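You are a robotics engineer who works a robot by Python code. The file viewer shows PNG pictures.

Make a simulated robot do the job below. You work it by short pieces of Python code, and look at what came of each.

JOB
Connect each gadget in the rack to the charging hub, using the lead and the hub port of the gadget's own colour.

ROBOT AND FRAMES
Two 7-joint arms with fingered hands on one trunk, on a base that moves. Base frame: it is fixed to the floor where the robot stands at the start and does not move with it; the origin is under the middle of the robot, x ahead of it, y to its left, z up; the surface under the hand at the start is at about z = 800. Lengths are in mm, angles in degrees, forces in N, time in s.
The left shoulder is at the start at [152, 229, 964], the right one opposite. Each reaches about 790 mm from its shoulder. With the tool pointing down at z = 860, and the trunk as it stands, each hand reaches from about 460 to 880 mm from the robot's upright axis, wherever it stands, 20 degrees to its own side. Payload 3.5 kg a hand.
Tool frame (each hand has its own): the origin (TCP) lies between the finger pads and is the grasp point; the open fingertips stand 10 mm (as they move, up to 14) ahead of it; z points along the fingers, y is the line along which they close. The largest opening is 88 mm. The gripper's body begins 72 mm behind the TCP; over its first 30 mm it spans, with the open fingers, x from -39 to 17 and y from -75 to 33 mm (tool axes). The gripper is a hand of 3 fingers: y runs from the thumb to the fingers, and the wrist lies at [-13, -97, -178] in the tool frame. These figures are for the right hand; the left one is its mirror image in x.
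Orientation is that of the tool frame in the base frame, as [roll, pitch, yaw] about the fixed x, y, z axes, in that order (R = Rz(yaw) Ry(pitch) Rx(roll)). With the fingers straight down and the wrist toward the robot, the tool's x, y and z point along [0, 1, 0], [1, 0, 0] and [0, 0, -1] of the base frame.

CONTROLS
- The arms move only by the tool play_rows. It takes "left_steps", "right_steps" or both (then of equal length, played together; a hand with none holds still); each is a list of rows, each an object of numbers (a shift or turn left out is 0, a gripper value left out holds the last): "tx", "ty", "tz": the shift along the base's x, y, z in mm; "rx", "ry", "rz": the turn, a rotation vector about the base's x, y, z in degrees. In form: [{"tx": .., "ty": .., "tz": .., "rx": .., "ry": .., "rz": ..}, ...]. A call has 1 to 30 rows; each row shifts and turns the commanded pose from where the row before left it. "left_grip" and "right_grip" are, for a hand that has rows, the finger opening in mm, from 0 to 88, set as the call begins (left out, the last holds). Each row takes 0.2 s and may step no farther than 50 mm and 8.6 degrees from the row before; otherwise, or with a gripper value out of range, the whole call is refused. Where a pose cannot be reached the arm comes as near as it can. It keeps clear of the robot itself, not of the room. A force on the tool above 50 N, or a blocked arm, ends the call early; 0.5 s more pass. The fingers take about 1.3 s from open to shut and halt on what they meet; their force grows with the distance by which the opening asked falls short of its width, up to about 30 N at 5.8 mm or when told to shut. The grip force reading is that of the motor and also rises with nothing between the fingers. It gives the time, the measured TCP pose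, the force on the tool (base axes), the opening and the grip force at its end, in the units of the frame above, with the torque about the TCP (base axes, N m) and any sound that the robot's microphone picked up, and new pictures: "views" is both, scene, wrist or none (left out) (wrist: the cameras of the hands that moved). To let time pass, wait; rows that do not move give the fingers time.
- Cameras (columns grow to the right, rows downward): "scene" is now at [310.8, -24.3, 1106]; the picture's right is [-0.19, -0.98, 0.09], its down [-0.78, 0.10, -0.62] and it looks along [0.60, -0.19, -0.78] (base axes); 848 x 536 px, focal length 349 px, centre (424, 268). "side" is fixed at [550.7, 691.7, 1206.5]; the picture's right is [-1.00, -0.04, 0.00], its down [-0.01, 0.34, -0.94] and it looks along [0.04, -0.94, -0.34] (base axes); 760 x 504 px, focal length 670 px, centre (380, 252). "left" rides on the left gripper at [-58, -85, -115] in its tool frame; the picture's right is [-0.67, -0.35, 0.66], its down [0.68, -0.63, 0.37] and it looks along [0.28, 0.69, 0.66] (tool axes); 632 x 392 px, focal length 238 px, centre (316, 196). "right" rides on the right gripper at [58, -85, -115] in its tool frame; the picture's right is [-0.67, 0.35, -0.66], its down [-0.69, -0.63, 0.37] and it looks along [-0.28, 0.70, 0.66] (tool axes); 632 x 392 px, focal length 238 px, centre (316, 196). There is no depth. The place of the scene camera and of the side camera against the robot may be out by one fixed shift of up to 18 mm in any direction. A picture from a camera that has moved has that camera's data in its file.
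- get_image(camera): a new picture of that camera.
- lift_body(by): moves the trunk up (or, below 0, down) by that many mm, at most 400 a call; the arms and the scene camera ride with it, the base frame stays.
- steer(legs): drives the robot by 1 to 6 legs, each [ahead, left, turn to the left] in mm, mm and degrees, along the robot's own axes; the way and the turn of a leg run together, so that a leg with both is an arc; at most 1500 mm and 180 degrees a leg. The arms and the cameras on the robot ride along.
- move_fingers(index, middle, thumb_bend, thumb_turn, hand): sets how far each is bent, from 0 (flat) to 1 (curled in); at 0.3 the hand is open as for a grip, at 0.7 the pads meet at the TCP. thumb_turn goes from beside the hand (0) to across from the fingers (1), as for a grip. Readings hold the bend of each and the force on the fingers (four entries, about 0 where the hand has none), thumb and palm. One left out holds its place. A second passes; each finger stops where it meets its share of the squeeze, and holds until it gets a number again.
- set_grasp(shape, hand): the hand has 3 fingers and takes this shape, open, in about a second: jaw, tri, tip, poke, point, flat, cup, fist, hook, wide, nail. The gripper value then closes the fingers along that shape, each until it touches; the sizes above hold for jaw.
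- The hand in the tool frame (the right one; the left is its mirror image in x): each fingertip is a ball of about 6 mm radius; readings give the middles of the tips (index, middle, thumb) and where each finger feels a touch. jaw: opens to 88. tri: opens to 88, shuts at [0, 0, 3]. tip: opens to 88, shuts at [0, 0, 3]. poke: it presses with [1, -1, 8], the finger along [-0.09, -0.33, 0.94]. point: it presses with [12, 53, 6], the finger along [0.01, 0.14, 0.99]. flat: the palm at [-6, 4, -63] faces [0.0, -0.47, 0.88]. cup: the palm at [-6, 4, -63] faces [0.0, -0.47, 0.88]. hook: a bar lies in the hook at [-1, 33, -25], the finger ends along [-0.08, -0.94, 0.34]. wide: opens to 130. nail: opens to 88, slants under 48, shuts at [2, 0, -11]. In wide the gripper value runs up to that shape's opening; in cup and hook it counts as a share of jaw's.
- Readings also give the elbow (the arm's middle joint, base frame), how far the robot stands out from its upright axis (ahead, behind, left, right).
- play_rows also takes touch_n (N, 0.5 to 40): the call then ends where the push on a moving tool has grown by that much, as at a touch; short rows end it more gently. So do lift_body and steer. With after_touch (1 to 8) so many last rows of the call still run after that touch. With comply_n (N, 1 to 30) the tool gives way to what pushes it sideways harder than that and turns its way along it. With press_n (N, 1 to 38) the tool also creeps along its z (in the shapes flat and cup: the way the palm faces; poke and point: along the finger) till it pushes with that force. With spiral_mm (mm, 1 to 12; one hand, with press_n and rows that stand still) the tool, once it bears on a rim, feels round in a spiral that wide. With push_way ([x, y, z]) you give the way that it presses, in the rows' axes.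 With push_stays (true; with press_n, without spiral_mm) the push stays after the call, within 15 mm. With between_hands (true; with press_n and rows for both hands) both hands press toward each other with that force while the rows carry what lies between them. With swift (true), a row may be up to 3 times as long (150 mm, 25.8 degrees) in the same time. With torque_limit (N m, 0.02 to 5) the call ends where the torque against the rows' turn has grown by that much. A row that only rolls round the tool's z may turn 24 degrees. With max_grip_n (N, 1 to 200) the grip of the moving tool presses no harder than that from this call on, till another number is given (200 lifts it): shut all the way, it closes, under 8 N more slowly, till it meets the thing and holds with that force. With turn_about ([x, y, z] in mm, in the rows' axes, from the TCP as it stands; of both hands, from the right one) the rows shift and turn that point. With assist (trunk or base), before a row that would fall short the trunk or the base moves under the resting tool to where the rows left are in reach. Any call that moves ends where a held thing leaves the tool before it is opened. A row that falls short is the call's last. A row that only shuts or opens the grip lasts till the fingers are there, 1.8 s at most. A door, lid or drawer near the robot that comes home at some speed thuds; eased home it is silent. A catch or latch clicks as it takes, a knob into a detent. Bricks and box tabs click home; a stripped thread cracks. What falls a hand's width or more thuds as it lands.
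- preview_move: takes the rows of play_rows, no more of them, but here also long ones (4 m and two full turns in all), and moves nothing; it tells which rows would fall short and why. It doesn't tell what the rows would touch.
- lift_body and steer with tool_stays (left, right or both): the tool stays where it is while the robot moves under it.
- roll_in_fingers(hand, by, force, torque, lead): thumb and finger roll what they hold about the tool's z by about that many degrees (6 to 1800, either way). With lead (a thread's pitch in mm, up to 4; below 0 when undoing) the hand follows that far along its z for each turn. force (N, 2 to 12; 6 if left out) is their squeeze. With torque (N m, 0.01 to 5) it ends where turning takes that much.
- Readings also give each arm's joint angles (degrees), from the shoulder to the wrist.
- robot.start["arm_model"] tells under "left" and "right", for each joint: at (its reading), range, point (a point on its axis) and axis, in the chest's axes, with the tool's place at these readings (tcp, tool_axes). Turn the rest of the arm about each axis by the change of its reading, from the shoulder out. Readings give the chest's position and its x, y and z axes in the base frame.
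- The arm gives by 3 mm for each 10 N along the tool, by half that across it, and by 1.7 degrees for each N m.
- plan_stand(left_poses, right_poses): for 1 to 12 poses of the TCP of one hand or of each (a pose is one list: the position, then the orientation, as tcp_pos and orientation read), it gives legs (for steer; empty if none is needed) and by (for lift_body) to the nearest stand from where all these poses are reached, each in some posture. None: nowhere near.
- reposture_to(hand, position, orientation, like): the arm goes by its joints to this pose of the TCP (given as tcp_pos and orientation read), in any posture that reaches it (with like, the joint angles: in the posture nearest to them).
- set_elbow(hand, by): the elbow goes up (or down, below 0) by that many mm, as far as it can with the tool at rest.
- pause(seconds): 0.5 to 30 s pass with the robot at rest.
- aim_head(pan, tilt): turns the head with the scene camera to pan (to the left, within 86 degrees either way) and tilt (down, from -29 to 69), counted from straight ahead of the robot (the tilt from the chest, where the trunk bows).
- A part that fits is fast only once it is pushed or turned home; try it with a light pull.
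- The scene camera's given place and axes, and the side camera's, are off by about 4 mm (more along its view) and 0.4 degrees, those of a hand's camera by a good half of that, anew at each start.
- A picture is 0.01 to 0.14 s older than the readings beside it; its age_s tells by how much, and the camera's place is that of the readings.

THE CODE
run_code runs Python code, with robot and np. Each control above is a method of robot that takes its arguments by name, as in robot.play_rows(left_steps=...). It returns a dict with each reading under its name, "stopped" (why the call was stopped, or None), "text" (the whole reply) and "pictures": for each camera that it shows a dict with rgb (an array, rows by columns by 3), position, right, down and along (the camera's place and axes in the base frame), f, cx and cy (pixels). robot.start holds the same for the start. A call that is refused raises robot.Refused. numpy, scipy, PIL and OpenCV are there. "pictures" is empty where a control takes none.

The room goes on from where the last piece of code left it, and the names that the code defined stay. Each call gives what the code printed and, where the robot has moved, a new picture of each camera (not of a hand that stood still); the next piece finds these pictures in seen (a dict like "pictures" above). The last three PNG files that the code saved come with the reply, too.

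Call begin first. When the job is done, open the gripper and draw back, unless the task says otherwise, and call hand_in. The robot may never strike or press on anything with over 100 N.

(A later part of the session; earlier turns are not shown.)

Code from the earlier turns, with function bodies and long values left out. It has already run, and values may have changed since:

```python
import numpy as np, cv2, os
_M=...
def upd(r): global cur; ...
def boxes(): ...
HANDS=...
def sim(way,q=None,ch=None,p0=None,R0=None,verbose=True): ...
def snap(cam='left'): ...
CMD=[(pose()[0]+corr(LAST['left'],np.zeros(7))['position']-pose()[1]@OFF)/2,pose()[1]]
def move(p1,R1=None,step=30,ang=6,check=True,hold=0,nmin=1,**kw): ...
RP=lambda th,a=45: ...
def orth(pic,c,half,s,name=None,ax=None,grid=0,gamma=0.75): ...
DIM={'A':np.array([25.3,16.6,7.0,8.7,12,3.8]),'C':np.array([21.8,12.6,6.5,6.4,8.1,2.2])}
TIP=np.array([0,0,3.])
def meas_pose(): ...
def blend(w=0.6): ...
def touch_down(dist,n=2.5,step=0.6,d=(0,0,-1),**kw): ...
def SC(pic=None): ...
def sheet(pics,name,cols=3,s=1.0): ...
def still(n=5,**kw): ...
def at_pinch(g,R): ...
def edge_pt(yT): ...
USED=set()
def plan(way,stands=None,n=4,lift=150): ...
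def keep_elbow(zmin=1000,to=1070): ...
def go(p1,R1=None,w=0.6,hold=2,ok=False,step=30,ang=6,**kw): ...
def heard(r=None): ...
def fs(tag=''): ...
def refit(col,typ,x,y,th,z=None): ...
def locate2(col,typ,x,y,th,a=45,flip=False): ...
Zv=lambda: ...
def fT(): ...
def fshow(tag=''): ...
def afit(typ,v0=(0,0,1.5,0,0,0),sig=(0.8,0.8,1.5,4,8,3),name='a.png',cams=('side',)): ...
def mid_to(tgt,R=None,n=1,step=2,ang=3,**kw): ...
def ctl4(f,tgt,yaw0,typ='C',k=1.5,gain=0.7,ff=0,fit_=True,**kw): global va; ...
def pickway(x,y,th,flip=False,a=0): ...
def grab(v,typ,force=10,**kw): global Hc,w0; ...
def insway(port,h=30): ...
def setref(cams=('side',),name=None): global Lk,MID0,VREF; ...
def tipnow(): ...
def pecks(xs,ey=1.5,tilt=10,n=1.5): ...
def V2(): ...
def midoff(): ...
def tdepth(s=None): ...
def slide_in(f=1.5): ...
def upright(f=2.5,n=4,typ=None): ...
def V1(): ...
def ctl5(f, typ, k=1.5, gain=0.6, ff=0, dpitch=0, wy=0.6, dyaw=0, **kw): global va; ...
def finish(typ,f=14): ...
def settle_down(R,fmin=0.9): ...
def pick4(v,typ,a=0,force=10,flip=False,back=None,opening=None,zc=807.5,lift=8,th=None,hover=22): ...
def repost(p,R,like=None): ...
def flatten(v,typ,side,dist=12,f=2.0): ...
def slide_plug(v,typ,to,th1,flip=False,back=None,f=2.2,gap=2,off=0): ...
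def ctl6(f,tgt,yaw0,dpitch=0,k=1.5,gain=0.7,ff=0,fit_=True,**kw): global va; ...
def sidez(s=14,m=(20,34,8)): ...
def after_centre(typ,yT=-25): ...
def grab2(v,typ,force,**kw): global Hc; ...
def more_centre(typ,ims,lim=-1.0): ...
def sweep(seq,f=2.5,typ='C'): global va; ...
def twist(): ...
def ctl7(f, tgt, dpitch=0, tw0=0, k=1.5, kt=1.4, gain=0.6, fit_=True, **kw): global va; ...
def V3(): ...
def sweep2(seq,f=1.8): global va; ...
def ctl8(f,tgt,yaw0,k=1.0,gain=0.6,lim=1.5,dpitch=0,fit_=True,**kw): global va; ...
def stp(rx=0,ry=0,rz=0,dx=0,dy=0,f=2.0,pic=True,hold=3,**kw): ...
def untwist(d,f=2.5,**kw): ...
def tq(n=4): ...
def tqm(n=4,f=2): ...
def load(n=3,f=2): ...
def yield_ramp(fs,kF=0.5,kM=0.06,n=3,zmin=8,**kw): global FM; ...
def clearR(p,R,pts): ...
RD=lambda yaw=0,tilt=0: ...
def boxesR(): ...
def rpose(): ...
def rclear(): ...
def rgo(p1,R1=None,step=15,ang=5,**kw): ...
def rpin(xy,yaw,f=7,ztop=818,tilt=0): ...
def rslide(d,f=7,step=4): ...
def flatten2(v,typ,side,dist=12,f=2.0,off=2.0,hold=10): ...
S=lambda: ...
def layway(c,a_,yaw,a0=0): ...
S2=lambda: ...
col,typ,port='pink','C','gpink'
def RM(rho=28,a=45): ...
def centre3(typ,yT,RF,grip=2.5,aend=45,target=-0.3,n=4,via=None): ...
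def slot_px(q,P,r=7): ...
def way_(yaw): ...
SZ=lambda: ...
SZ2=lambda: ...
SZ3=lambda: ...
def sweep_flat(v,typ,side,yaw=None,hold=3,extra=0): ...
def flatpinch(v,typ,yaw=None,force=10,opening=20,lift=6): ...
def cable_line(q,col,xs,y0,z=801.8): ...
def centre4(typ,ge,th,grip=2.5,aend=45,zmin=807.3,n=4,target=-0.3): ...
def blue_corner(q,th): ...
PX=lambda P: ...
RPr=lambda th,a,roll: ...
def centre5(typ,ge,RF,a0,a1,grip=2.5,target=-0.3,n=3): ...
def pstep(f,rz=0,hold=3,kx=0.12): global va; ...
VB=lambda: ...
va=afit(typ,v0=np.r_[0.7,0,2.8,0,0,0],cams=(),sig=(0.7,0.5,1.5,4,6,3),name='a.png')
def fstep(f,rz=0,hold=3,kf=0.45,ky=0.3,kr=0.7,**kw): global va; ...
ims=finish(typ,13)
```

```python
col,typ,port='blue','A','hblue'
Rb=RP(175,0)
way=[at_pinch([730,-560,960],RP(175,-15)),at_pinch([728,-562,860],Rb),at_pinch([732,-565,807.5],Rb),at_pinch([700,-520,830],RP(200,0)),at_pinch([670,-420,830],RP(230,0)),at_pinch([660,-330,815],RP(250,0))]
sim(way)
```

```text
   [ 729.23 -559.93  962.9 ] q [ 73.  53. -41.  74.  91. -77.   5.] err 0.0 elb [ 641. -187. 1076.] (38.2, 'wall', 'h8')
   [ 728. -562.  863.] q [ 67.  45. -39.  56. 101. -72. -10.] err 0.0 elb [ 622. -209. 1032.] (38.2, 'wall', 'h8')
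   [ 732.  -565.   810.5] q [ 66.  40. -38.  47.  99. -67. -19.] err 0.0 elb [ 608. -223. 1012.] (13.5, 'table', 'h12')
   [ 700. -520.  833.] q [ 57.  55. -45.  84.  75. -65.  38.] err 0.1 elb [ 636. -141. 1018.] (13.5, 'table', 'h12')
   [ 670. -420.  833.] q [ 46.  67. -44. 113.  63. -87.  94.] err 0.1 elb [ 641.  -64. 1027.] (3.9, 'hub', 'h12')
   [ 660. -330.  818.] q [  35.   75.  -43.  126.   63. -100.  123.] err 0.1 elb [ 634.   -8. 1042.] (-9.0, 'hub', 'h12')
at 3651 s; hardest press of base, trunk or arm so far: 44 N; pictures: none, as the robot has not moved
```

```python
print(list(enumerate(HANDS)));print(boxes());print(_M['left']['rg'])
go(*way[0],step=15)
v,ims=locate2(col,typ,745,-565,355,a=0,flip=True);sheet(ims,'a.png',3)
```

```text
[(0, ([13, -97, -178], 48)), (1, ([13, -70, -140], 42)), (2, ([12, -45, -108], 32)), (3, ([-58, -85, -115], 26)), (4, ([5, -5, -85], 24)), (5, ([5, 20, -72], 20)), (6, ([0, -35, -70], 22)), (7, ([0, -32, -45], 12)), (8, ([0, 38, -35], 11)), (9, ([8, 22, -30], 10)), (10, ([8, 0, -30], 9)), (11, ([0, -25, -18], 9)), (12, ([0, 28, -12], 9))]
[('table', [430, -620, 760], [900, 228, 800]), ('wall', [-2000, -2000, 0], [2000, -602, 3000]), ('shelf', [945, -620, 1000], [2000, -180, 2000]), ('hub', [712, -378, 800], [775, 6, 835]), ('rack', [815, -590, 800], [895, 190, 836]), ('rail', [-260, -610, 1060], [420, -520, 1110]), ('black', [np.float64(841.5327745862695), np.float64(89.49430453764731), 800], [np.float64(853.5327745862695), np.float64(163.4943045376473), np.float64(960.8748083235971)]), ('white', [np.float64(835.4491737098763), np.float64(10.573563694642253), 800], [np.float64(859.4491737098763), np.float64(64.57356369464225), np.float64(868.6059008892963)]), ('yellow', [np.float64(835.5929528400424), np.float64(-47.370888252564185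), 800], [np.float64(859.5929528400424), np.float64(-15.370888252564189), np.float64(915.696923767291)]), ('blue', [np.float64(835.5725638469769), np.float64(-143.1507765283573), 800], [np.float64(859.5725638469769), np.float64(-73.15077652835731), np.float64(935.8293738792619)]), ('red', [np.float64(823.6020606406188), np.float64(-232.07401657695885), 800], [np.float64(871.6020606406188), np.float64(-168.07401657695885), np.float64(895.5773137597075)]), ('green', [np.float64(837.6483029856266), np.float64(-306.92215908596484), 800], [np.float64(857.6483029856266), np.float64(-258.92215908596484), np.float64(922.6820141163389)]), ('orange', [np.float64(832.5278427968107), np.float64(-392.76364160587417), 800], [np.float64(862.5278427968107), np.float64(-332.76364160587417), np.float64(880.60418191774)]), ('purple', [np.float64(831.5726453883618), np.float64(-483.07396088167644), 800], [np.float64(863.5726453883618), np.float64(-413.07396088167644), np.float64(910.6018446079379)]), ('pink', [np.float64(833.6118712289606), np.float64(-538.6686444010431), 800], [np.float64(861.6118712289606), np.float64(-504.66864440104314), np.float64(890.568358373053)])]
[[ -66.  170.]
 [ -23.  147.]
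 [-147.  147.]
 [   2.  144.]
 [-164.  164.]
 [-164.  164.]
 [-172.  172.]]
detect 0.92 [ 740.3 -556.2] 360
fit6 [ 740.32 -557.23  804.64  359.81   -3.88   -3.06] sd [0.08 0.23 0.47 0.5  1.11 0.8 ] shifts [-0.94 -0.39  0.68  0.45  1.76 -0.29]
at 3654 s; hardest press of base, trunk or arm so far: 44 N; pictures: scene, left, side, a.png
```

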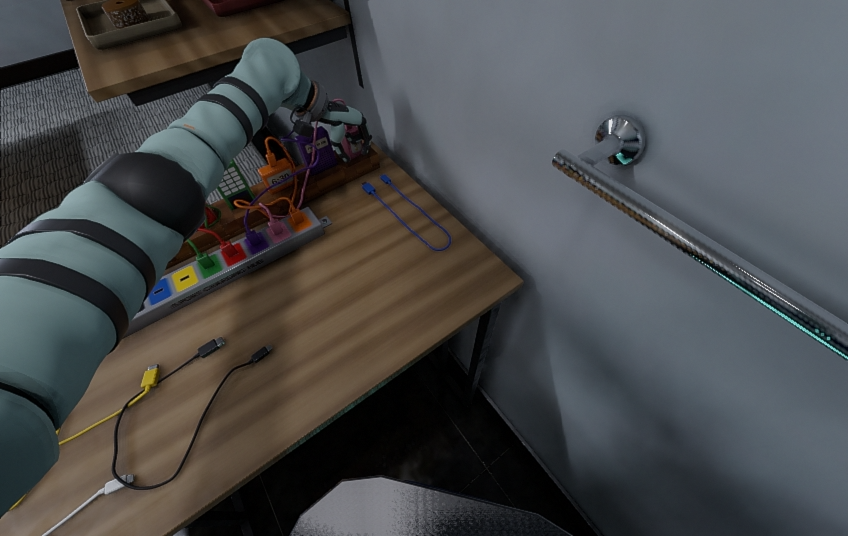

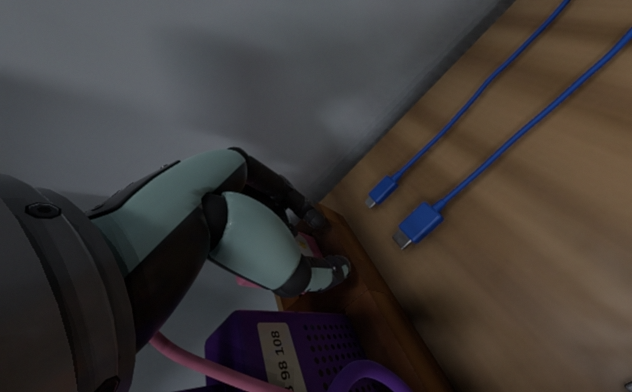

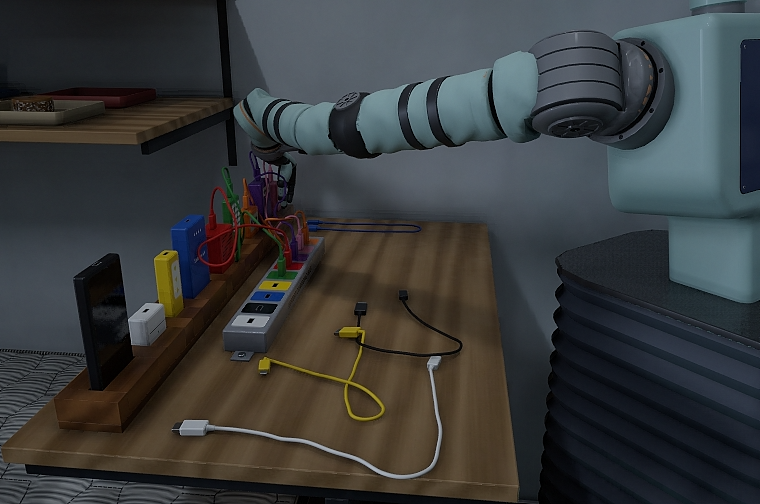

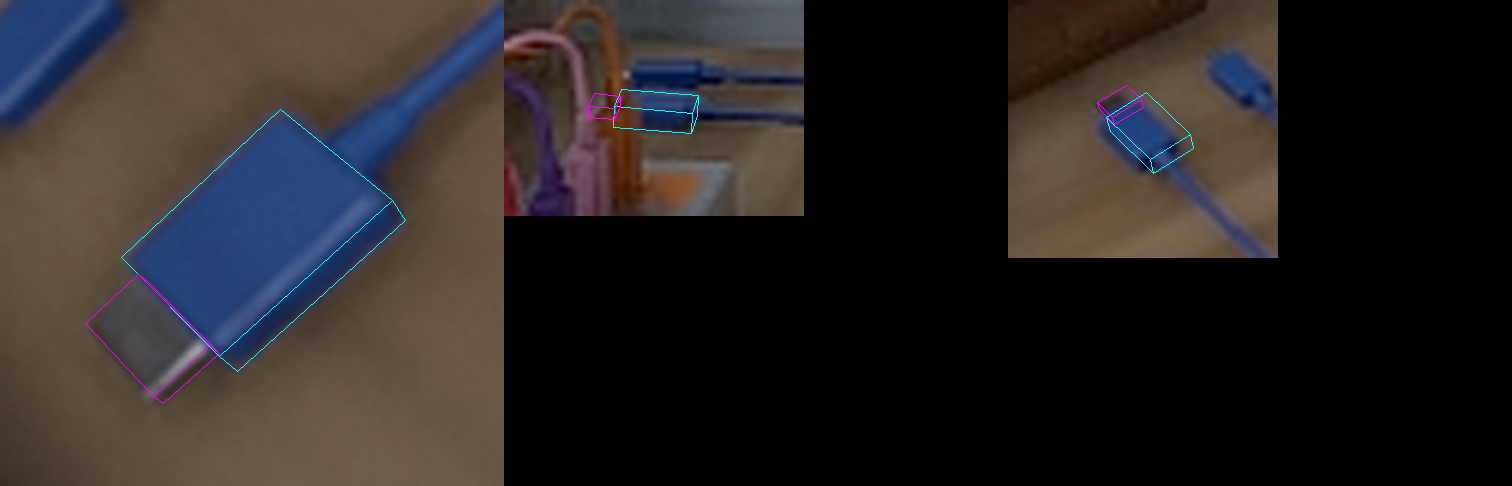

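```python
go(CMD[0]+[-40,5,0],step=10)
pick4(v,typ,a=0,flip=True,force=10,opening=25,back=12.5)
ims=[Zv()];sheet(ims,'a.png',3)
g=CMD[0]+CMD[1]@TIP;print(g)
wayB=[at_pinch([705,-540,822],RP(195,0)),at_pinch([665,-490,825],RP(225,0)),at_pinch([635,-420,825],RP(255,0)),at_pinch([620,-330,820],RP(278,0))]
sim(wayB)
```

```text
down: pinch z 807.1 [0.07, -0.23, 1.2] [1.6, 0.0, 0.1, 0.0, 0.0, 0.1]
shut t 3665.4 ff 13.3 9.7 gf 10.0 w 10.5 tips [-0.6, 10.9, 3.9] [0.5, -12.0, 2.4] bend [0.64, 1.0, 0.64, 1.0]
lifted t 3666.5 ff 9.8 9.8 gf 10.5 w 10.5 tips [-0.6, 10.9, 3.9] [0.8, -13.3, 3.5] bend [0.64, 1.0, 0.64, 1.0]
[ 727.11 -556.68  814.95]
   [ 705. -540.  825.] q [ 59.  51. -45.  76.  79. -62.  26.] err 0.1 elb [ 629. -163. 1014.] (24.4, 'table', 'h12')
   [ 665. -490.  828.] q [ 54.  56. -47. 100.  62. -85.  85.] err 0.1 elb [ 634. -127. 1009.] (24.4, 'table', 'h12')
   [ 635. -420.  828.] q [  49.   57.  -47.  115.   71. -121.  135.] err 0.1 elb [ 630. -109.  997.] (12.0, 'hub', 'h12')
   [ 620. -330.  823.] q [  27.   48.  -26.  126.   87. -161.  169.] err 8.5 elb [582. -52. 923.] (12.0, 'hub', 'h12')
at 3667 s; hardest press of base, trunk or arm so far: 44 N; pictures: scene, left, side, a.png
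```

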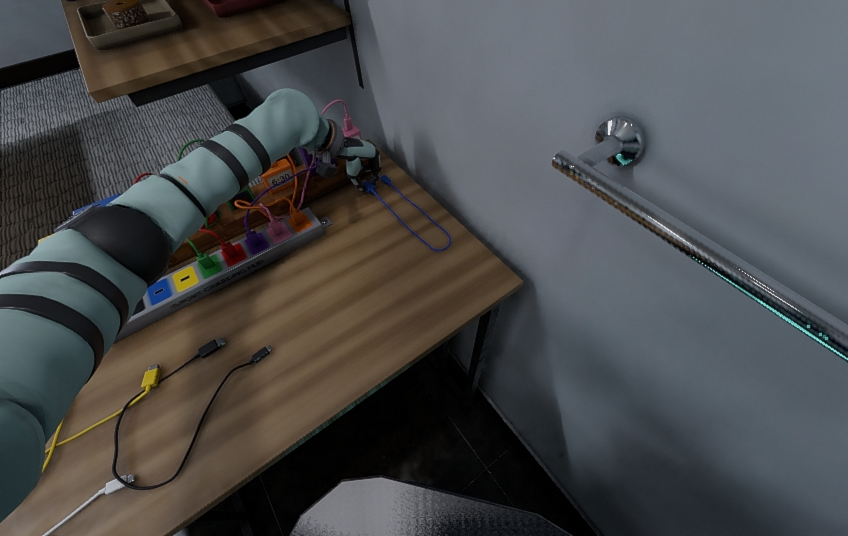

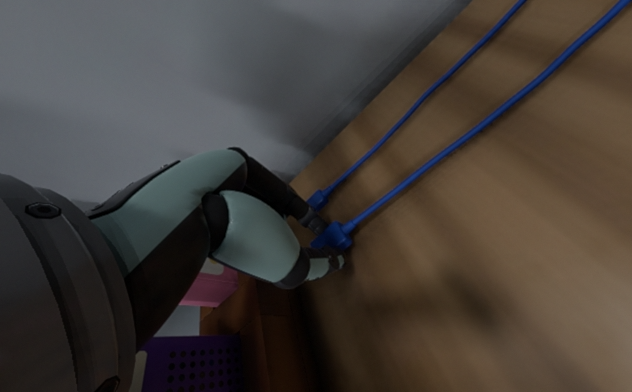

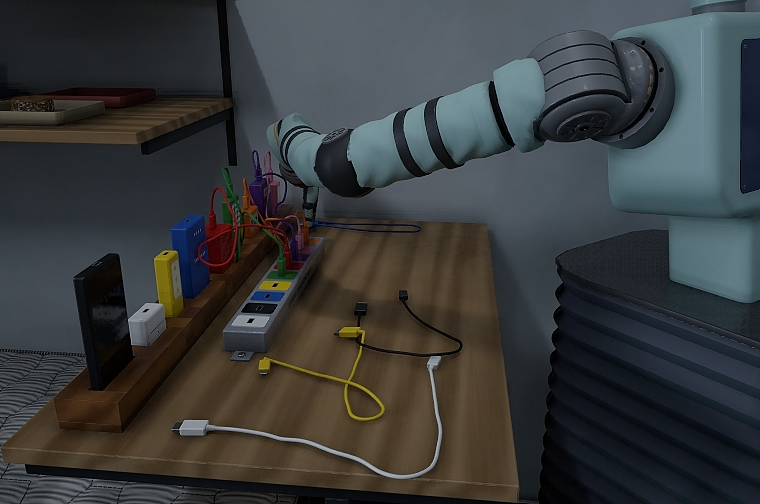

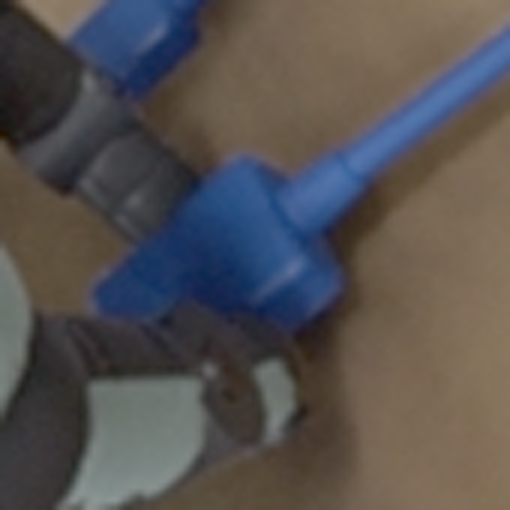

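```python
def cenway(yT,RF,typ='A'):
    ge=edge_pt(yT);R0,uc=RF(28,0)
    return [at_pinch(ge+uc*16,R0),at_pinch(ge+uc*6,R0),at_pinch(ge+uc*4,RF(28,45)[0])]
sts=['here',(105,-125,-35),(120,-140,-40),(110,-110,-30),(60,-125,-35),(60,-160,-45),(120,-70,-15)]
for nm,w in (('put255',[at_pinch([620,-400,810],RP(255,0))]),('put270',[at_pinch([615,-360,810],RP(270,0))]),('pick75',pickway(620,-390,75)),('pick90',pickway(615,-350,90)),('cen-200',cenway(-200,RM)),('cen-280',cenway(-280,RM)),('ins',insway('hblue'))):
    print(nm);plan(w,sts,n=7)
```

```text
put255
   (55, (60, -125, -35), array([ 79.,  34., -75.,  79.,  67., -92., 117.]), array([ 79.,  34., -75.,  79.,  67., -92., 117.]))
   (53, (60, -160, -45), array([  52.,   45.,  -45.,   99.,   60., -111.,  116.]), array([  52.,   45.,  -45.,   99.,   60., -111.,  116.]))
   (46, (105, -125, -35), array([  78.,   33.,  -75.,   87.,   68., -100.,  126.]), array([  78.,   33.,  -75.,   87.,   68., -100.,  126.]))
   (45, (110, -110, -30), array([ 81.,  22., -75.,  77.,  67., -97., 121.]), array([ 81.,  22., -75.,  77.,  67., -97., 121.]))
   (42, (120, -140, -40), array([  54.,   29.,  -45.,   98.,   57., -122.,  120.]), array([  54.,   29.,  -45.,   98.,   57., -122.,  120.]))
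   (35, 'here', array([  43.,   56.,  -45.,  119.,   68., -123.,  137.]), array([  43.,   56.,  -45.,  119.,   68., -123.,  137.]))
put270
   (42, (60, -125, -35), array([  59.,   25.,  -45.,   85.,   57., -122.,  125.]), array([  59.,   25.,  -45.,   85.,   57., -122.,  125.]))
   (36, (110, -110, -30), array([  60.,   13.,  -45.,   82.,   53., -128.,  127.]), array([  60.,   13.,  -45.,   82.,   53., -128.,  127.]))
   (33, (60, -160, -45), array([  50.,   47.,  -45.,  104.,   69., -127.,  139.]), array([  50.,   47.,  -45.,  104.,   69., -127.,  139.]))
   (31, (105, -125, -35), array([  56.,   22.,  -45.,   92.,   60., -133.,  134.]), array([  56.,   22.,  -45.,   92.,   60., -133.,  134.]))
   (22, (120, -140, -40), array([  51.,   31.,  -45.,  103.,  138.,  142., -145.]), array([  51.,   31.,  -45.,  103.,  138.,  142., -145.]))
   (15, (120, -70, -15), array([ 104.,   -8., -105.,   44.,   93.,  -79.,  123.]), array([ 104.,   -8., -105.,   44.,   93.,  -79.,  123.]))
   (12, 'here', array([  41.,   57.,  -45.,  123.,  152.,  142., -127.]), array([  41.,   57.,  -45.,  123.,  152.,  142., -127.]))
pick75
   (52, 'here', array([ 78.,  61., -75.,  76., -93., 112.,  29.]), array([ 74.,  57., -76.,  72., -93., 108.,  28.]))
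pick90
   (67, 'here', array([ 74.,  73., -75.,  89., -82.,  97.,  47.]), array([ 70.,  69., -76.,  85., -82.,  92.,  45.]))
   (54, (120, -140, -40), array([ 84.,  43., -75.,  62., -92., 110.,  37.]), array([ 80.,  39., -76.,  57., -93., 107.,  35.]))
   (48, (60, -160, -45), array([ 81.,  51., -75.,  56., -95., 116.,  25.]), array([ 77.,  47., -75.,  50., -95., 113.,  23.]))
cen-200
   (40, 'here', array([  67.,   94.,  -75.,  111., -102.,   81.,   54.]), array([  80.,   67.,  -92.,   81., -119.,  124.,   59.]))
   (34, (120, -140, -40), array([  78.,   66.,  -75.,   93., -112.,   95.,   50.]), array([  91.,   35., -102.,   49., -118.,  130.,   43.]))
   (34, (60, -160, -45), array([  75.,   75.,  -75.,   87., -107.,   93.,   39.]), array([  88.,   42., -103.,   42., -120.,  130.,   33.]))
cen-280
   (37, 'here', array([  73.,   80.,  -75.,  101., -106.,   88.,   58.]), array([  87.,   51.,  -98.,   62., -116.,  127.,   54.]))
ins
   (57, (120, -70, -15), array([ 75.,  49., -75.,  97.,  44., -40.,   7.]), array([ 80.,  49., -82.,  89.,  66., -30.,   3.]))
   (50, (60, -125, -35), array([ 40.,  80., -45., 107.,  48., -32.,  -5.]), array([ 49.,  81., -55.,  99.,  79., -26., -16.]))
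   (46, (110, -110, -30), array([ 43.,  70., -45., 114.,  45., -45.,   1.]), array([ 47.,  72., -49., 106.,  66., -38.,  -1.]))
   (40, (105, -125, -35), array([ 36.,  82., -45., 118.,  38., -37.,  10.]), array([ 44.,  84., -53., 110.,  61., -28.,   4.]))
   (29, (120, -140, -40), array([ 27.,  96., -45., 125.,  19., -33.,  32.]), array([ 34.,  96., -52., 118.,  41., -19.,  25.]))
   (20, 'here', array([ -7., 127., -45., 130., -41., -46., 117.]), array([ 13., 122., -61., 123., -64., -27., 144.]))
   (16, (60, -160, -45), array([ 47., 106., -75., 116., -15., -18.,  65.]), array([ 70., 104., -99., 107., 108.,   3., -49.]))
at 3667 s; hardest press of base, trunk or arm so far: 44 N; pictures: none, as the robot has not moved
```

```python
wayB=[at_pinch([706,-535,822],RP(198,0)),at_pinch([668,-485,826],RP(228,0)),at_pinch([632,-420,826],RP(252,0)),at_pinch([622,-365,820],RP(258,0))]
sim(wayB);ims=[]
for w in wayB[:3]:
    move(*w,step=12,ang=5,views='wrist');ims.append(Zv());fs('carry')
sheet(ims,'a.png',3)
```

```text
[ 706. -535.  825.] q [ 59.  52. -45.  78.  77. -63.  32.] err 0.0 elb [ 630. -158. 1014.] (23.2, 'table', 'h12')
   [ 668. -485.  829.] q [ 53.  56. -47. 101.  62. -88.  89.] err 0.0 elb [ 633. -125. 1008.] (23.2, 'table', 'h12')
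   [ 632. -420.  829.] q [  49.   57.  -47.  116.   69. -119.  132.] err 0.0 elb [ 631. -104.  998.] (15.5, 'hub', 'h12')
   [ 622. -365.  823.] q [  42.   63.  -46.  125.   73. -124.  144.] err 0.0 elb [ 632.  -64. 1004.] (15.5, 'hub', 'h12')
carry t 3667.8 ff 10.2 10.1 gf 9.9 w 11.0 tips [-0.6, 10.9, 3.9] [0.6, -13.6, 2.3] bend [0.64, 1.0, 0.64, 1.0]
carry t 3669.5 ff 10.1 10.2 gf 9.9 w 11.0 tips [-0.6, 10.9, 3.9] [0.6, -13.6, 2.3] bend [0.64, 1.0, 0.64, 1.0]
carry t 3671.2 ff 10.1 10.0 gf 10.1 w 11.0 tips [-0.6, 10.9, 3.9] [0.6, -13.6, 2.3] bend [0.64, 1.0, 0.64, 1.0]
at 3671 s; hardest press of base, trunk or arm so far: 44 N; pictures: scene, left, side, a.png
```

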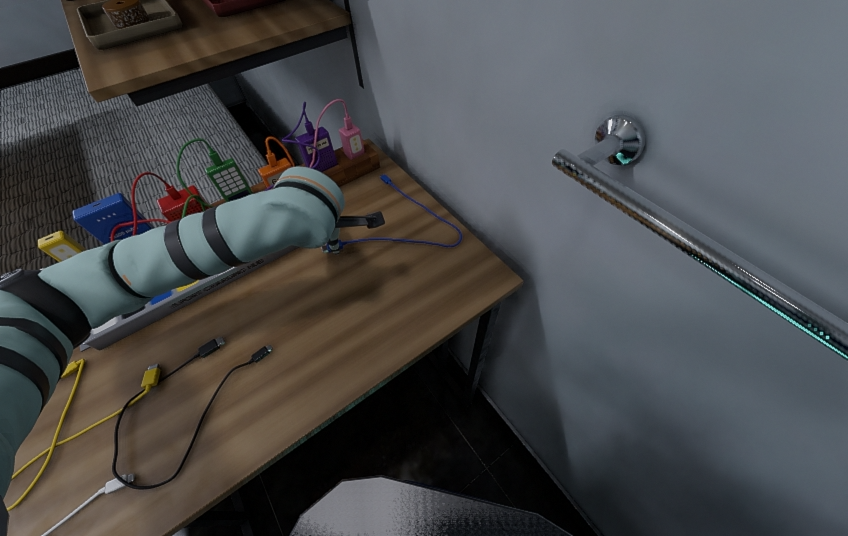

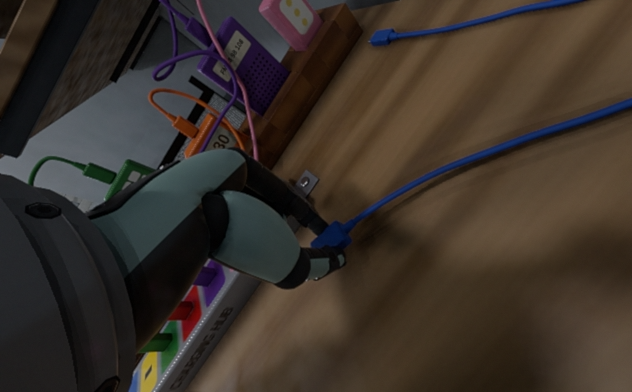

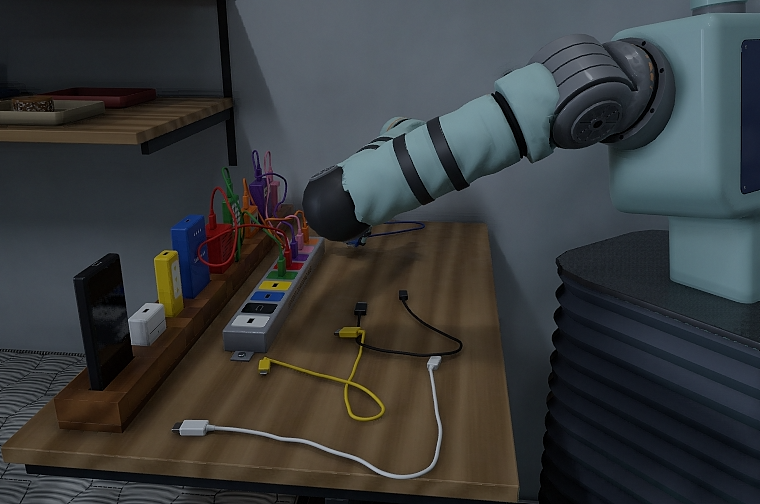

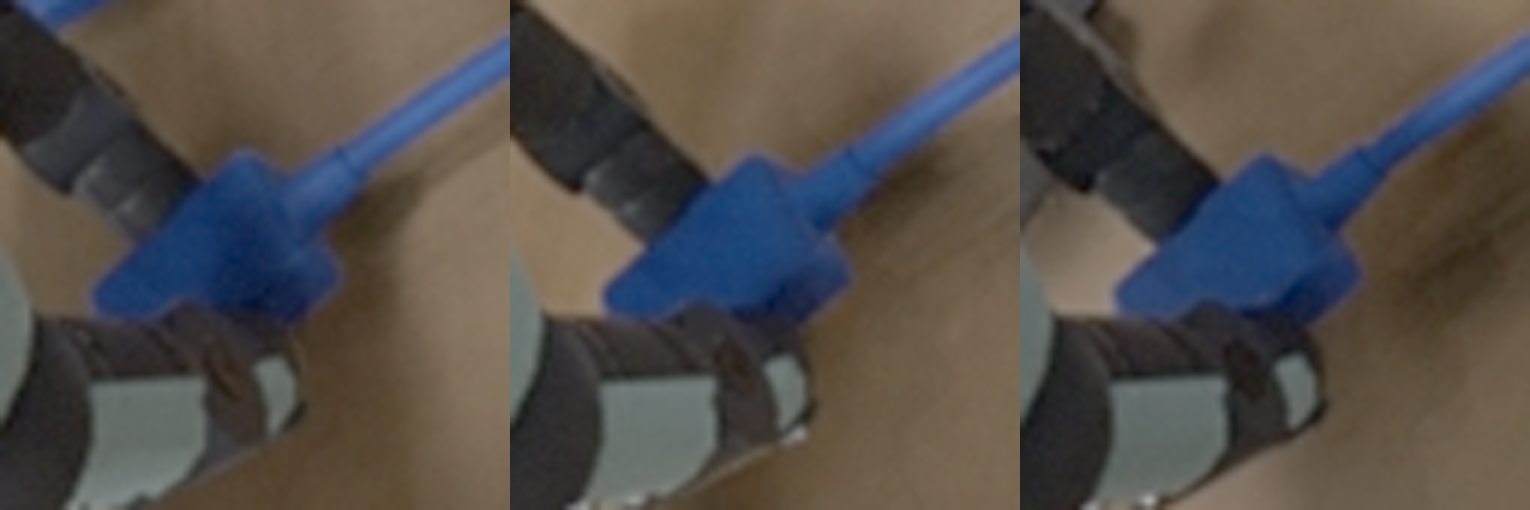

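```python
print(cur['left_elbow'],cur['left_joint angles'])
keep_elbow()
w=[at_pinch([585,-385,822],RP(258,0)),at_pinch([552,-352,815],RP(261,0))]
sim(w)
```

```text
[623.7, -100.6, 980.8] [45.2, 54.9, -42.1, 116.9, 68.7, -121.9, 130.2]
elbow 980.8 -> 1073.9 
   [ 585. -385.  825.] q [  66.   65.  -74.  127.   79. -120.  160.] err 0.0 elb [ 651. -122. 1067.] (28.0, 'table', 'h12')
   [ 552. -352.  818.] q [  33.   48.  -40.  133.   87. -161.  169.] err 1.8 elb [587. -75. 925.] (21.0, 'table', 'h12')
at 3672 s; hardest press of base, trunk or arm so far: 44 N; pictures: scene, side
```

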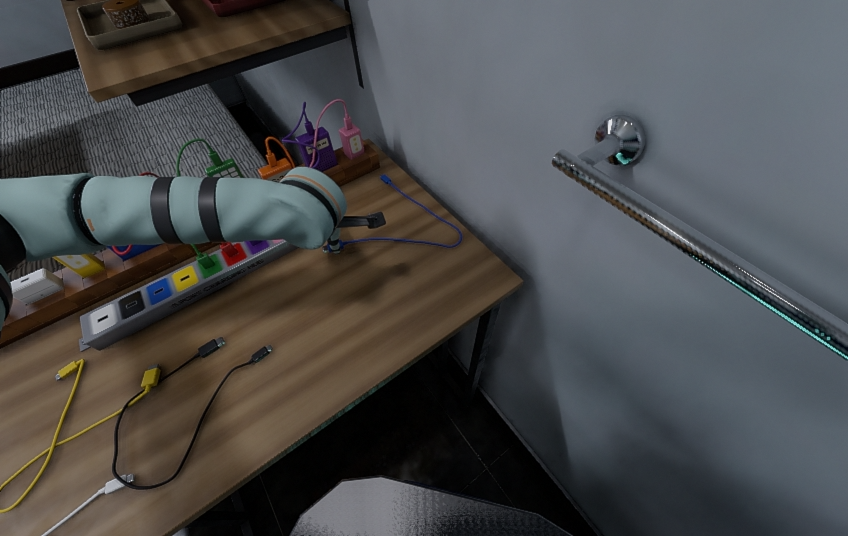

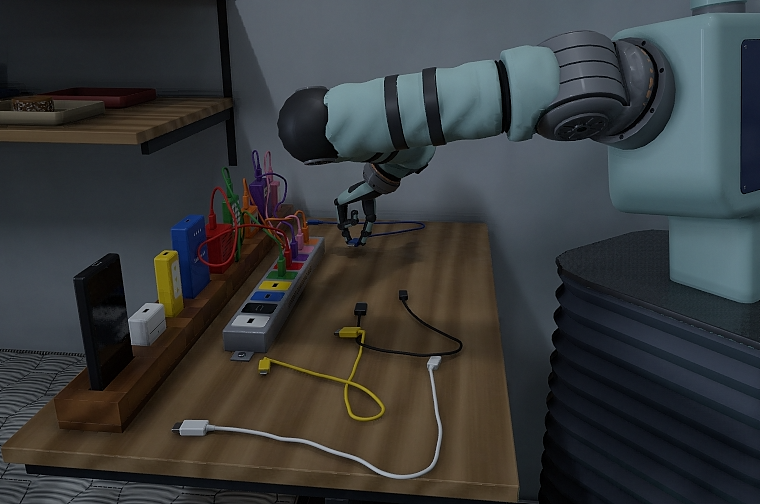

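```python
w=[at_pinch([600,-392,822],RP(254,0)),at_pinch([578,-362,813],RP(254,0))]
q_,e_,w_=sim(w)
move(*w[0],step=10,ang=4,views='none');move(*w[1],step=8,hold=2,views='wrist');blend(0.6);print(cur['left_elbow'],cur['left_joint angles'])
r=touch_down(8,n=1.5,step=0.8);print(r['stopped'],meas_pose()[0])
still(6,left_grip=27);move(CMD[0]+[0,0,50],step=12,hold=2,views='wrist')
sheet([orth(SC(snap('scene')),np.array([600,-450,801.]),(170,200),2.5,grid=50)],'a.png',1)
```

```text
[ 600. -392.  825.] q [  65.   67.  -73.  125.   74. -113.  150.] err 0.0 elb [ 652. -113. 1070.] (28.0, 'table', 'h12')
   [ 578. -362.  816.] q [  63.   68.  -75.  132.   73. -116.  157.] err 0.0 elb [ 652.  -98. 1066.] (19.0, 'table', 'h12')
[651.8, -94.7, 1069.3] [62.1, 69.4, -73.7, 132.6, 72.9, -116.1, 156.2]
stopped in row 8 (left hand): the force on the tool changed by as much as was asked; the commanded pose now lies on the row's line, as far along as the tool got [ 578.83 -361.95  810.93]
at 3681 s; hardest press of base, trunk or arm so far: 44 N; pictures: scene, left, side, a.png
```

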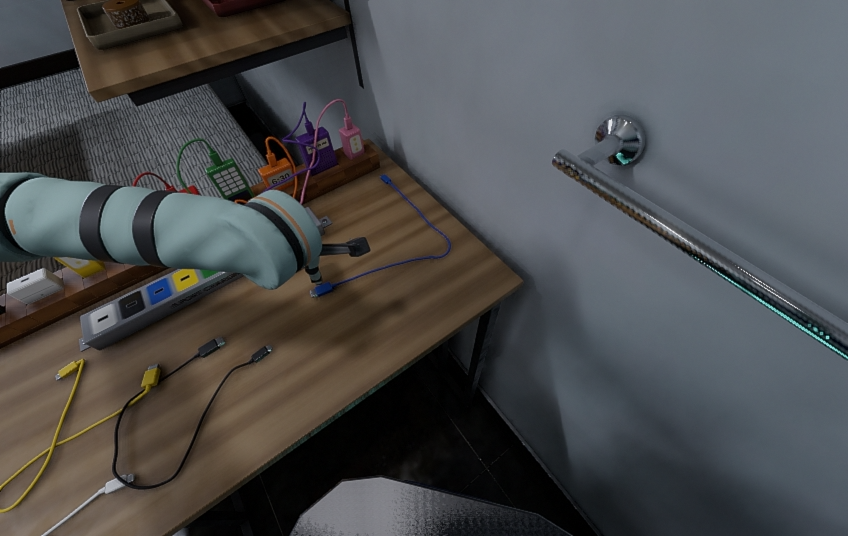

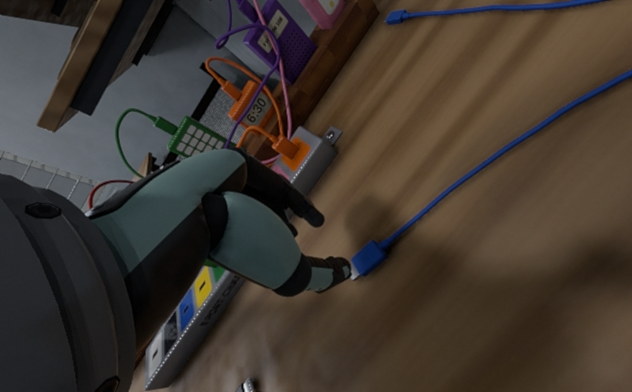

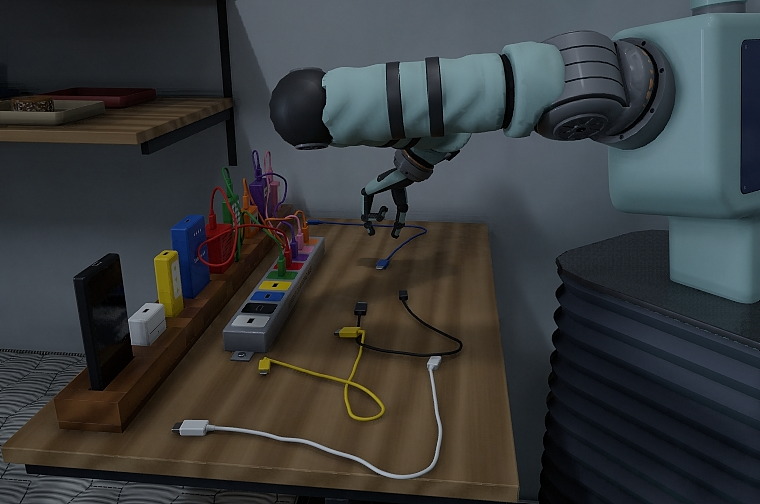

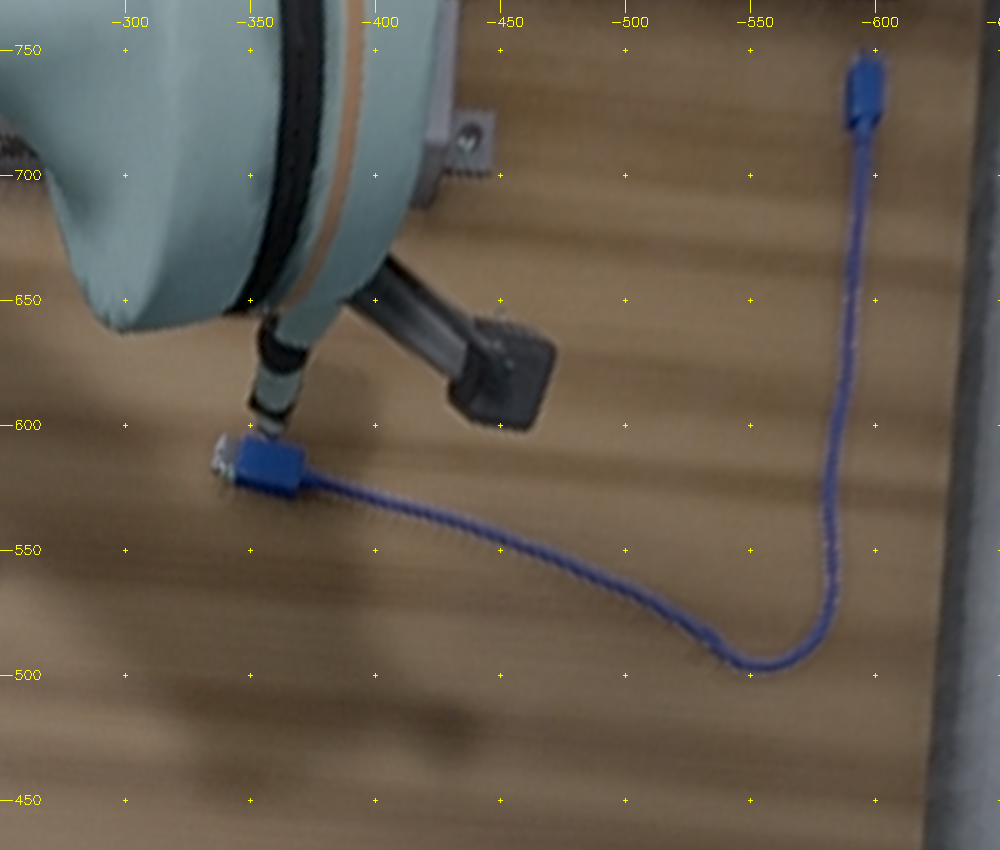

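```python
w=[at_pinch([590,-380,890],RP(230,0)),at_pinch([590,-400,900],RP(165,0)),at_pinch([580,-400,890],RP(110,0)),at_pinch([568,-400,856],RP(77,0)),at_pinch([578,-362,807.5],RP(77,0))]
sim(w)
```

```text
[ 590. -380.  893.] q [ 64.  80. -62. 135.  73. -95. 118.] err 0.0 elb [ 655.  -56. 1115.] (75.3, 'table', 'h12')
   [ 590. -400.  903.] q [ 63.  86. -60. 119. 106. -49.   6.] err 0.0 elb [ 649.  -28. 1135.] (75.3, 'table', 'h12')
   [ 580. -400.  893.] q [ 66.  72. -58.  97. 146. -87. -49.] err 0.0 elb [ 656.  -93. 1096.] (75.3, 'table', 'h12')
   [ 568. -400.  859.] q [  70.   61.  -63.   88.  153. -110.  -66.] err 0.0 elb [ 648. -149. 1073.] (62.0, 'table', 'h12')
   [ 578.  -362.   810.5] q [  61.   63.  -61.   90.  148. -106.  -72.] err 0.0 elb [ 648. -117. 1051.] (13.5, 'table', 'h12')
at 3681 s; hardest press of base, trunk or arm so far: 44 N; pictures: none, as the robot has not moved
```

```python
for w_ in w[:4]: go(*w_,hold=0 if w_ is not w[3] else 2,w=0 if w_ is not w[3] else 0.8,left_grip=26)
print(cur['left_joint angles'],cur['left_elbow'])
v,ims=refit(col,typ,582,-349,77);sheet(ims,'a.png',3)
```

```text
[68.8, 60.8, -61.3, 88.6, 153.4, -111.1, -65.1] [649.7, -147.3, 1070.7]
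detect 0.94 [ 582.2 -351. ] 77
fit6 [ 582.03 -350.74  804.2    73.96   -1.28   -0.75] sd [0.16 0.05 0.29 0.26 0.44 0.51] shifts [ 1.32 -0.29  0.9   0.72  1.2   0.33]
at 3690 s; hardest press of base, trunk or arm so far: 44 N; pictures: scene, left, side, a.png
```

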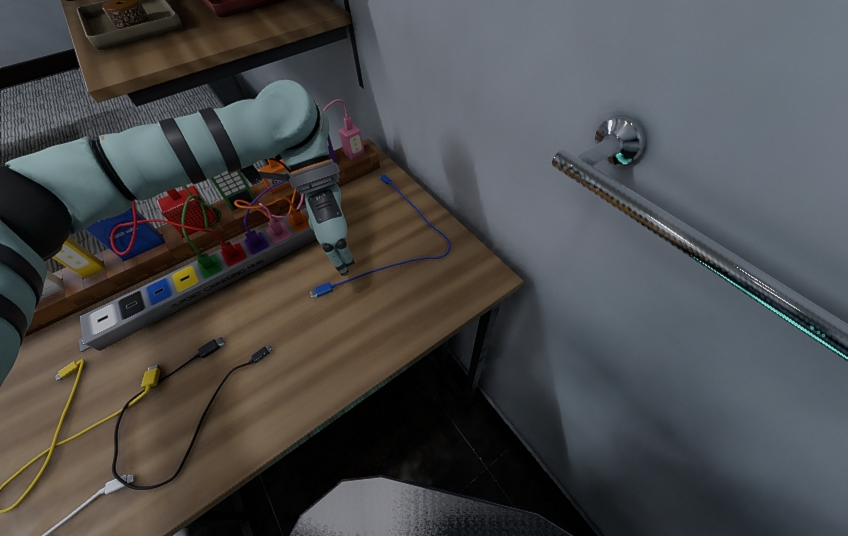

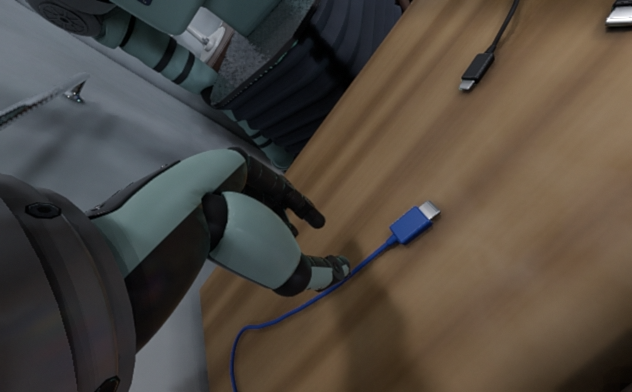

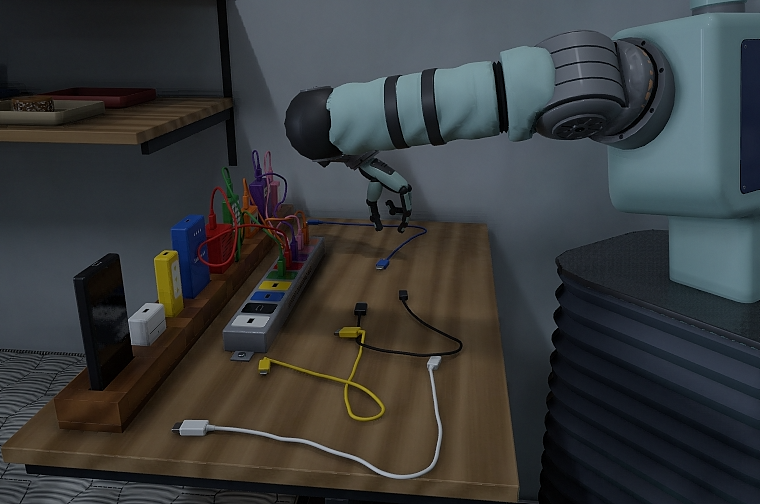

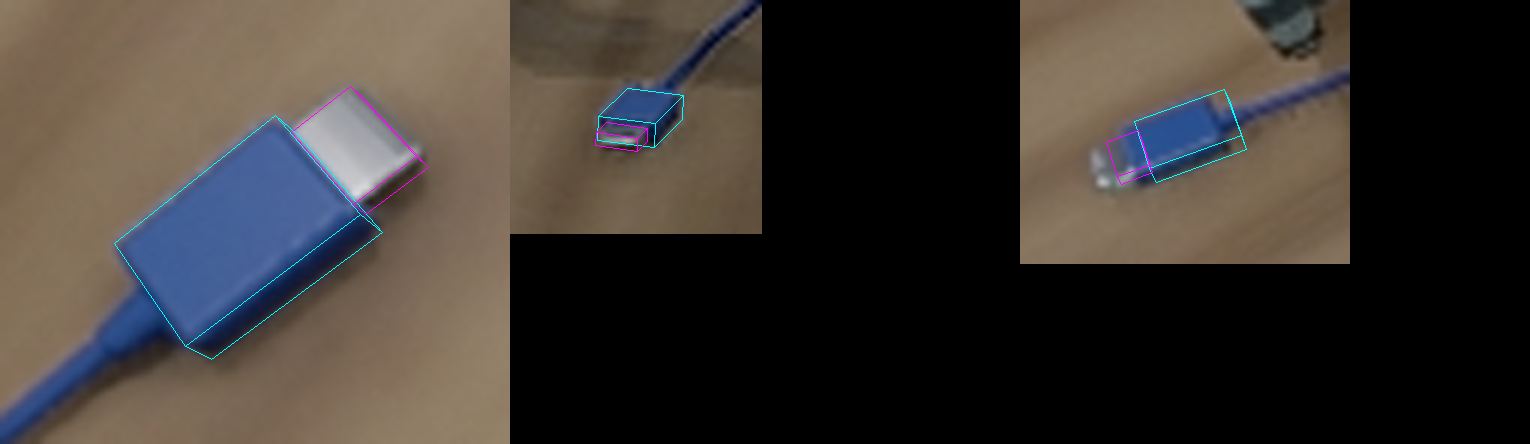

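```python
grab(v,'A',force=10,opening=23)
ims=[Zv()];sheet(ims,'a.png',2)
via=at_pinch([640,-300,855],RM(14,0)[0])
sim([via]+cenway(-185,RM))
```

```text
down: pinch z 808.2 [0.82, 0.55, 2.77] [2.8, 0.0, 0.0, 0.1, 0.0, 0.0]
shut t 3701.5 ff 11.0 8.7 gf 10.2 w 13.1 tips [0.2, 10.8, 3.3] [-0.4, -13.3, 1.9] bend [0.65, 1.0, 0.63, 1.0]
lifted t 3702.6 ff 8.6 8.6 gf 10.5 w 13.1 tips [0.2, 10.8, 3.3] [-0.4, -13.3, 1.9] bend [0.65, 1.0, 0.63, 1.0]
hand [ 1.9 -0.4 -3.6 -0.1 -6.4 -2.8] [[0.2, 10.8, 3.3], [7.2, -1.3, -49.0], [-0.4, -13.3, 1.9]]
   [ 639.28 -299.95  857.91] q [  56.   82.  -54.  104.  140. -100.  -69.] err 0.0 elb [ 651.  -36. 1106.] (27.7, 'table', 'h12')
   [ 689.94 -236.16  847.08] q [ 45.  94. -51. 111. 124. -88. -77.] err 0.0 elb [ 635.   19. 1138.] (27.7, 'table', 'h12')
   [ 694.62 -236.51  838.25] q [ 45.  92. -51. 110. 123. -87. -78.] err 0.2 elb [ 636.   16. 1132.] (21.9, 'hub', 'h11')
   [ 695.81 -238.72  835.7 ] q [  71.   69.  -79.   84.  147. -133.  -28.] err 0.2 elb [ 656. -117. 1094.] (7.4, 'hub', 'h10')
at 3703 s; hardest press of base, trunk or arm so far: 44 N; pictures: scene, left, side, a.png
```

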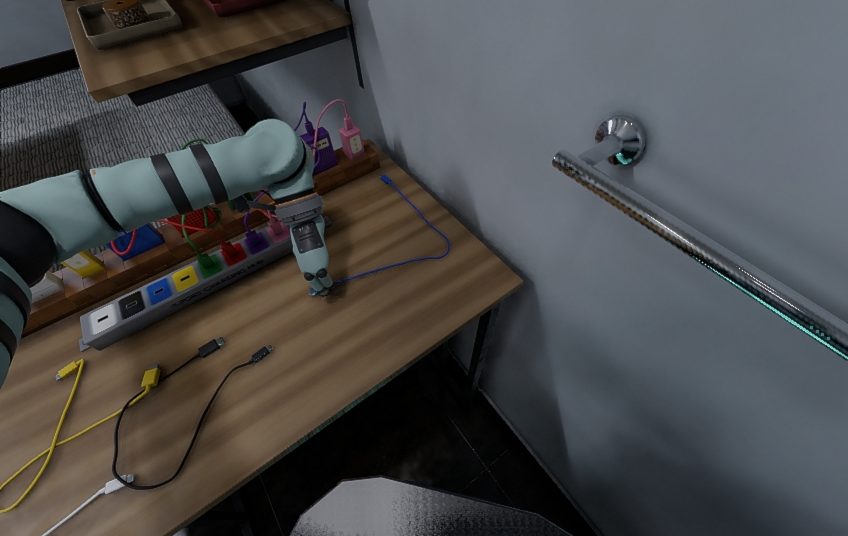

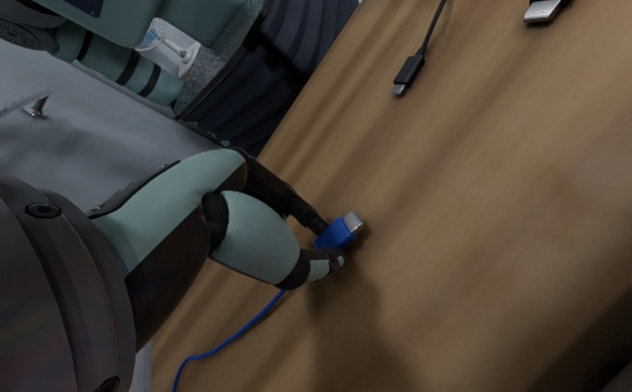

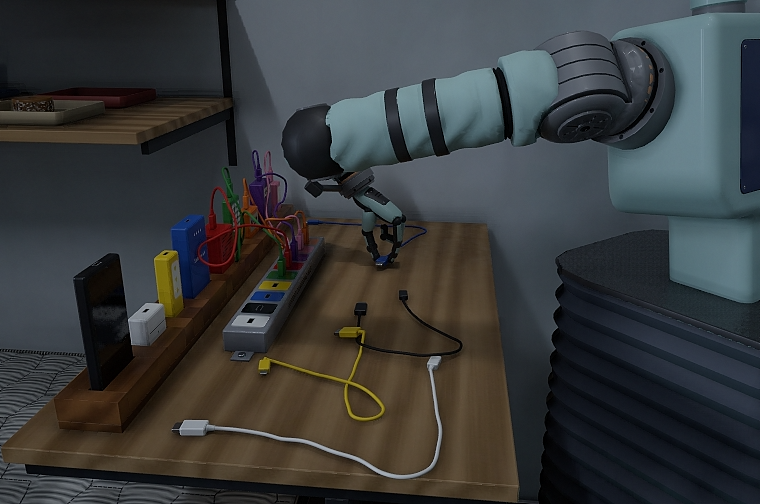

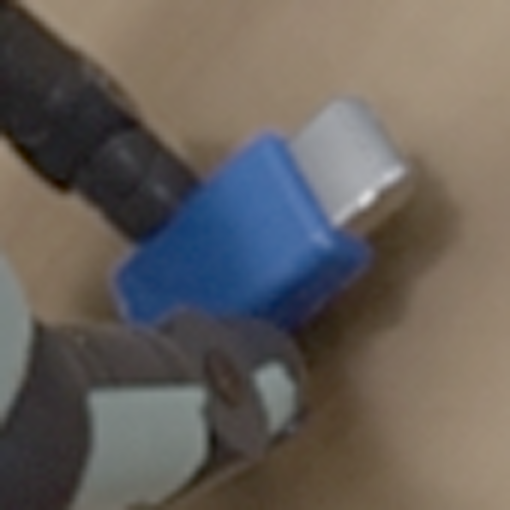

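```python
ims=centre3(typ,-185,RM,aend=45,target=-1.5,via=via);sheet(ims,'a.png',3);print(cur['left_joint angles'],cur['left_elbow'])
```

```text
over t 3707.8 ff 8.7 gf 9.6 w 13.1 hand [ 3.2 -0.3 -3.5 -2.3 -5.6 -3.2] tips [0.2, 10.8, 3.3] [-0.4, -13.3, 1.9]
contact at -0.5 True
loose t 3711.6 ff 2.8 gf 2.7 w 13.1 hand [ 3.4 -0.3 -2.8 -3.4 -1.9 -2.2] tips [-0.9, 11.7, 3.9] [-0.4, -13.3, 1.9]
a 11 F 1.2 t 3713.0 ff 3.1 gf 2.7 w 11.5 hand [ 4.  -0.2 -3.1 -4.2 -0.  -1.5] tips [-0.9, 11.7, 3.9] [-0.6, -15.5, 3.2]
a 22 F 1.3 t 3714.3 ff 2.8 gf 2.5 w 12.6 hand [ 3.6 -0.3 -3.3 -4.4  3.4 -2.5] tips [0.0, 10.7, 3.6] [-0.7, -15.2, 2.0]
a 33 F 0.8 t 3715.6 ff 2.5 gf 2.9 w 12.6 hand [ 3.7 -0.4 -3.  -3.   1.5 -3.4] tips [0.0, 10.7, 3.6] [-0.7, -15.2, 2.0]
a 45 F 1.0 t 3716.9 ff 2.4 gf 2.5 w 13.6 hand [ 4.2 -0.4 -2.1 -3.  -6.  -3.7] tips [-0.1, 12.0, 4.1] [0.5, -14.4, 2.3]
[72.1, 69.5, -80.2, 85.2, 147.0, -132.3, -27.2] [656.3, -114.4, 1098.7]
at 3717 s; hardest press of base, trunk or arm so far: 44 N; pictures: scene, left, side, a.png
```

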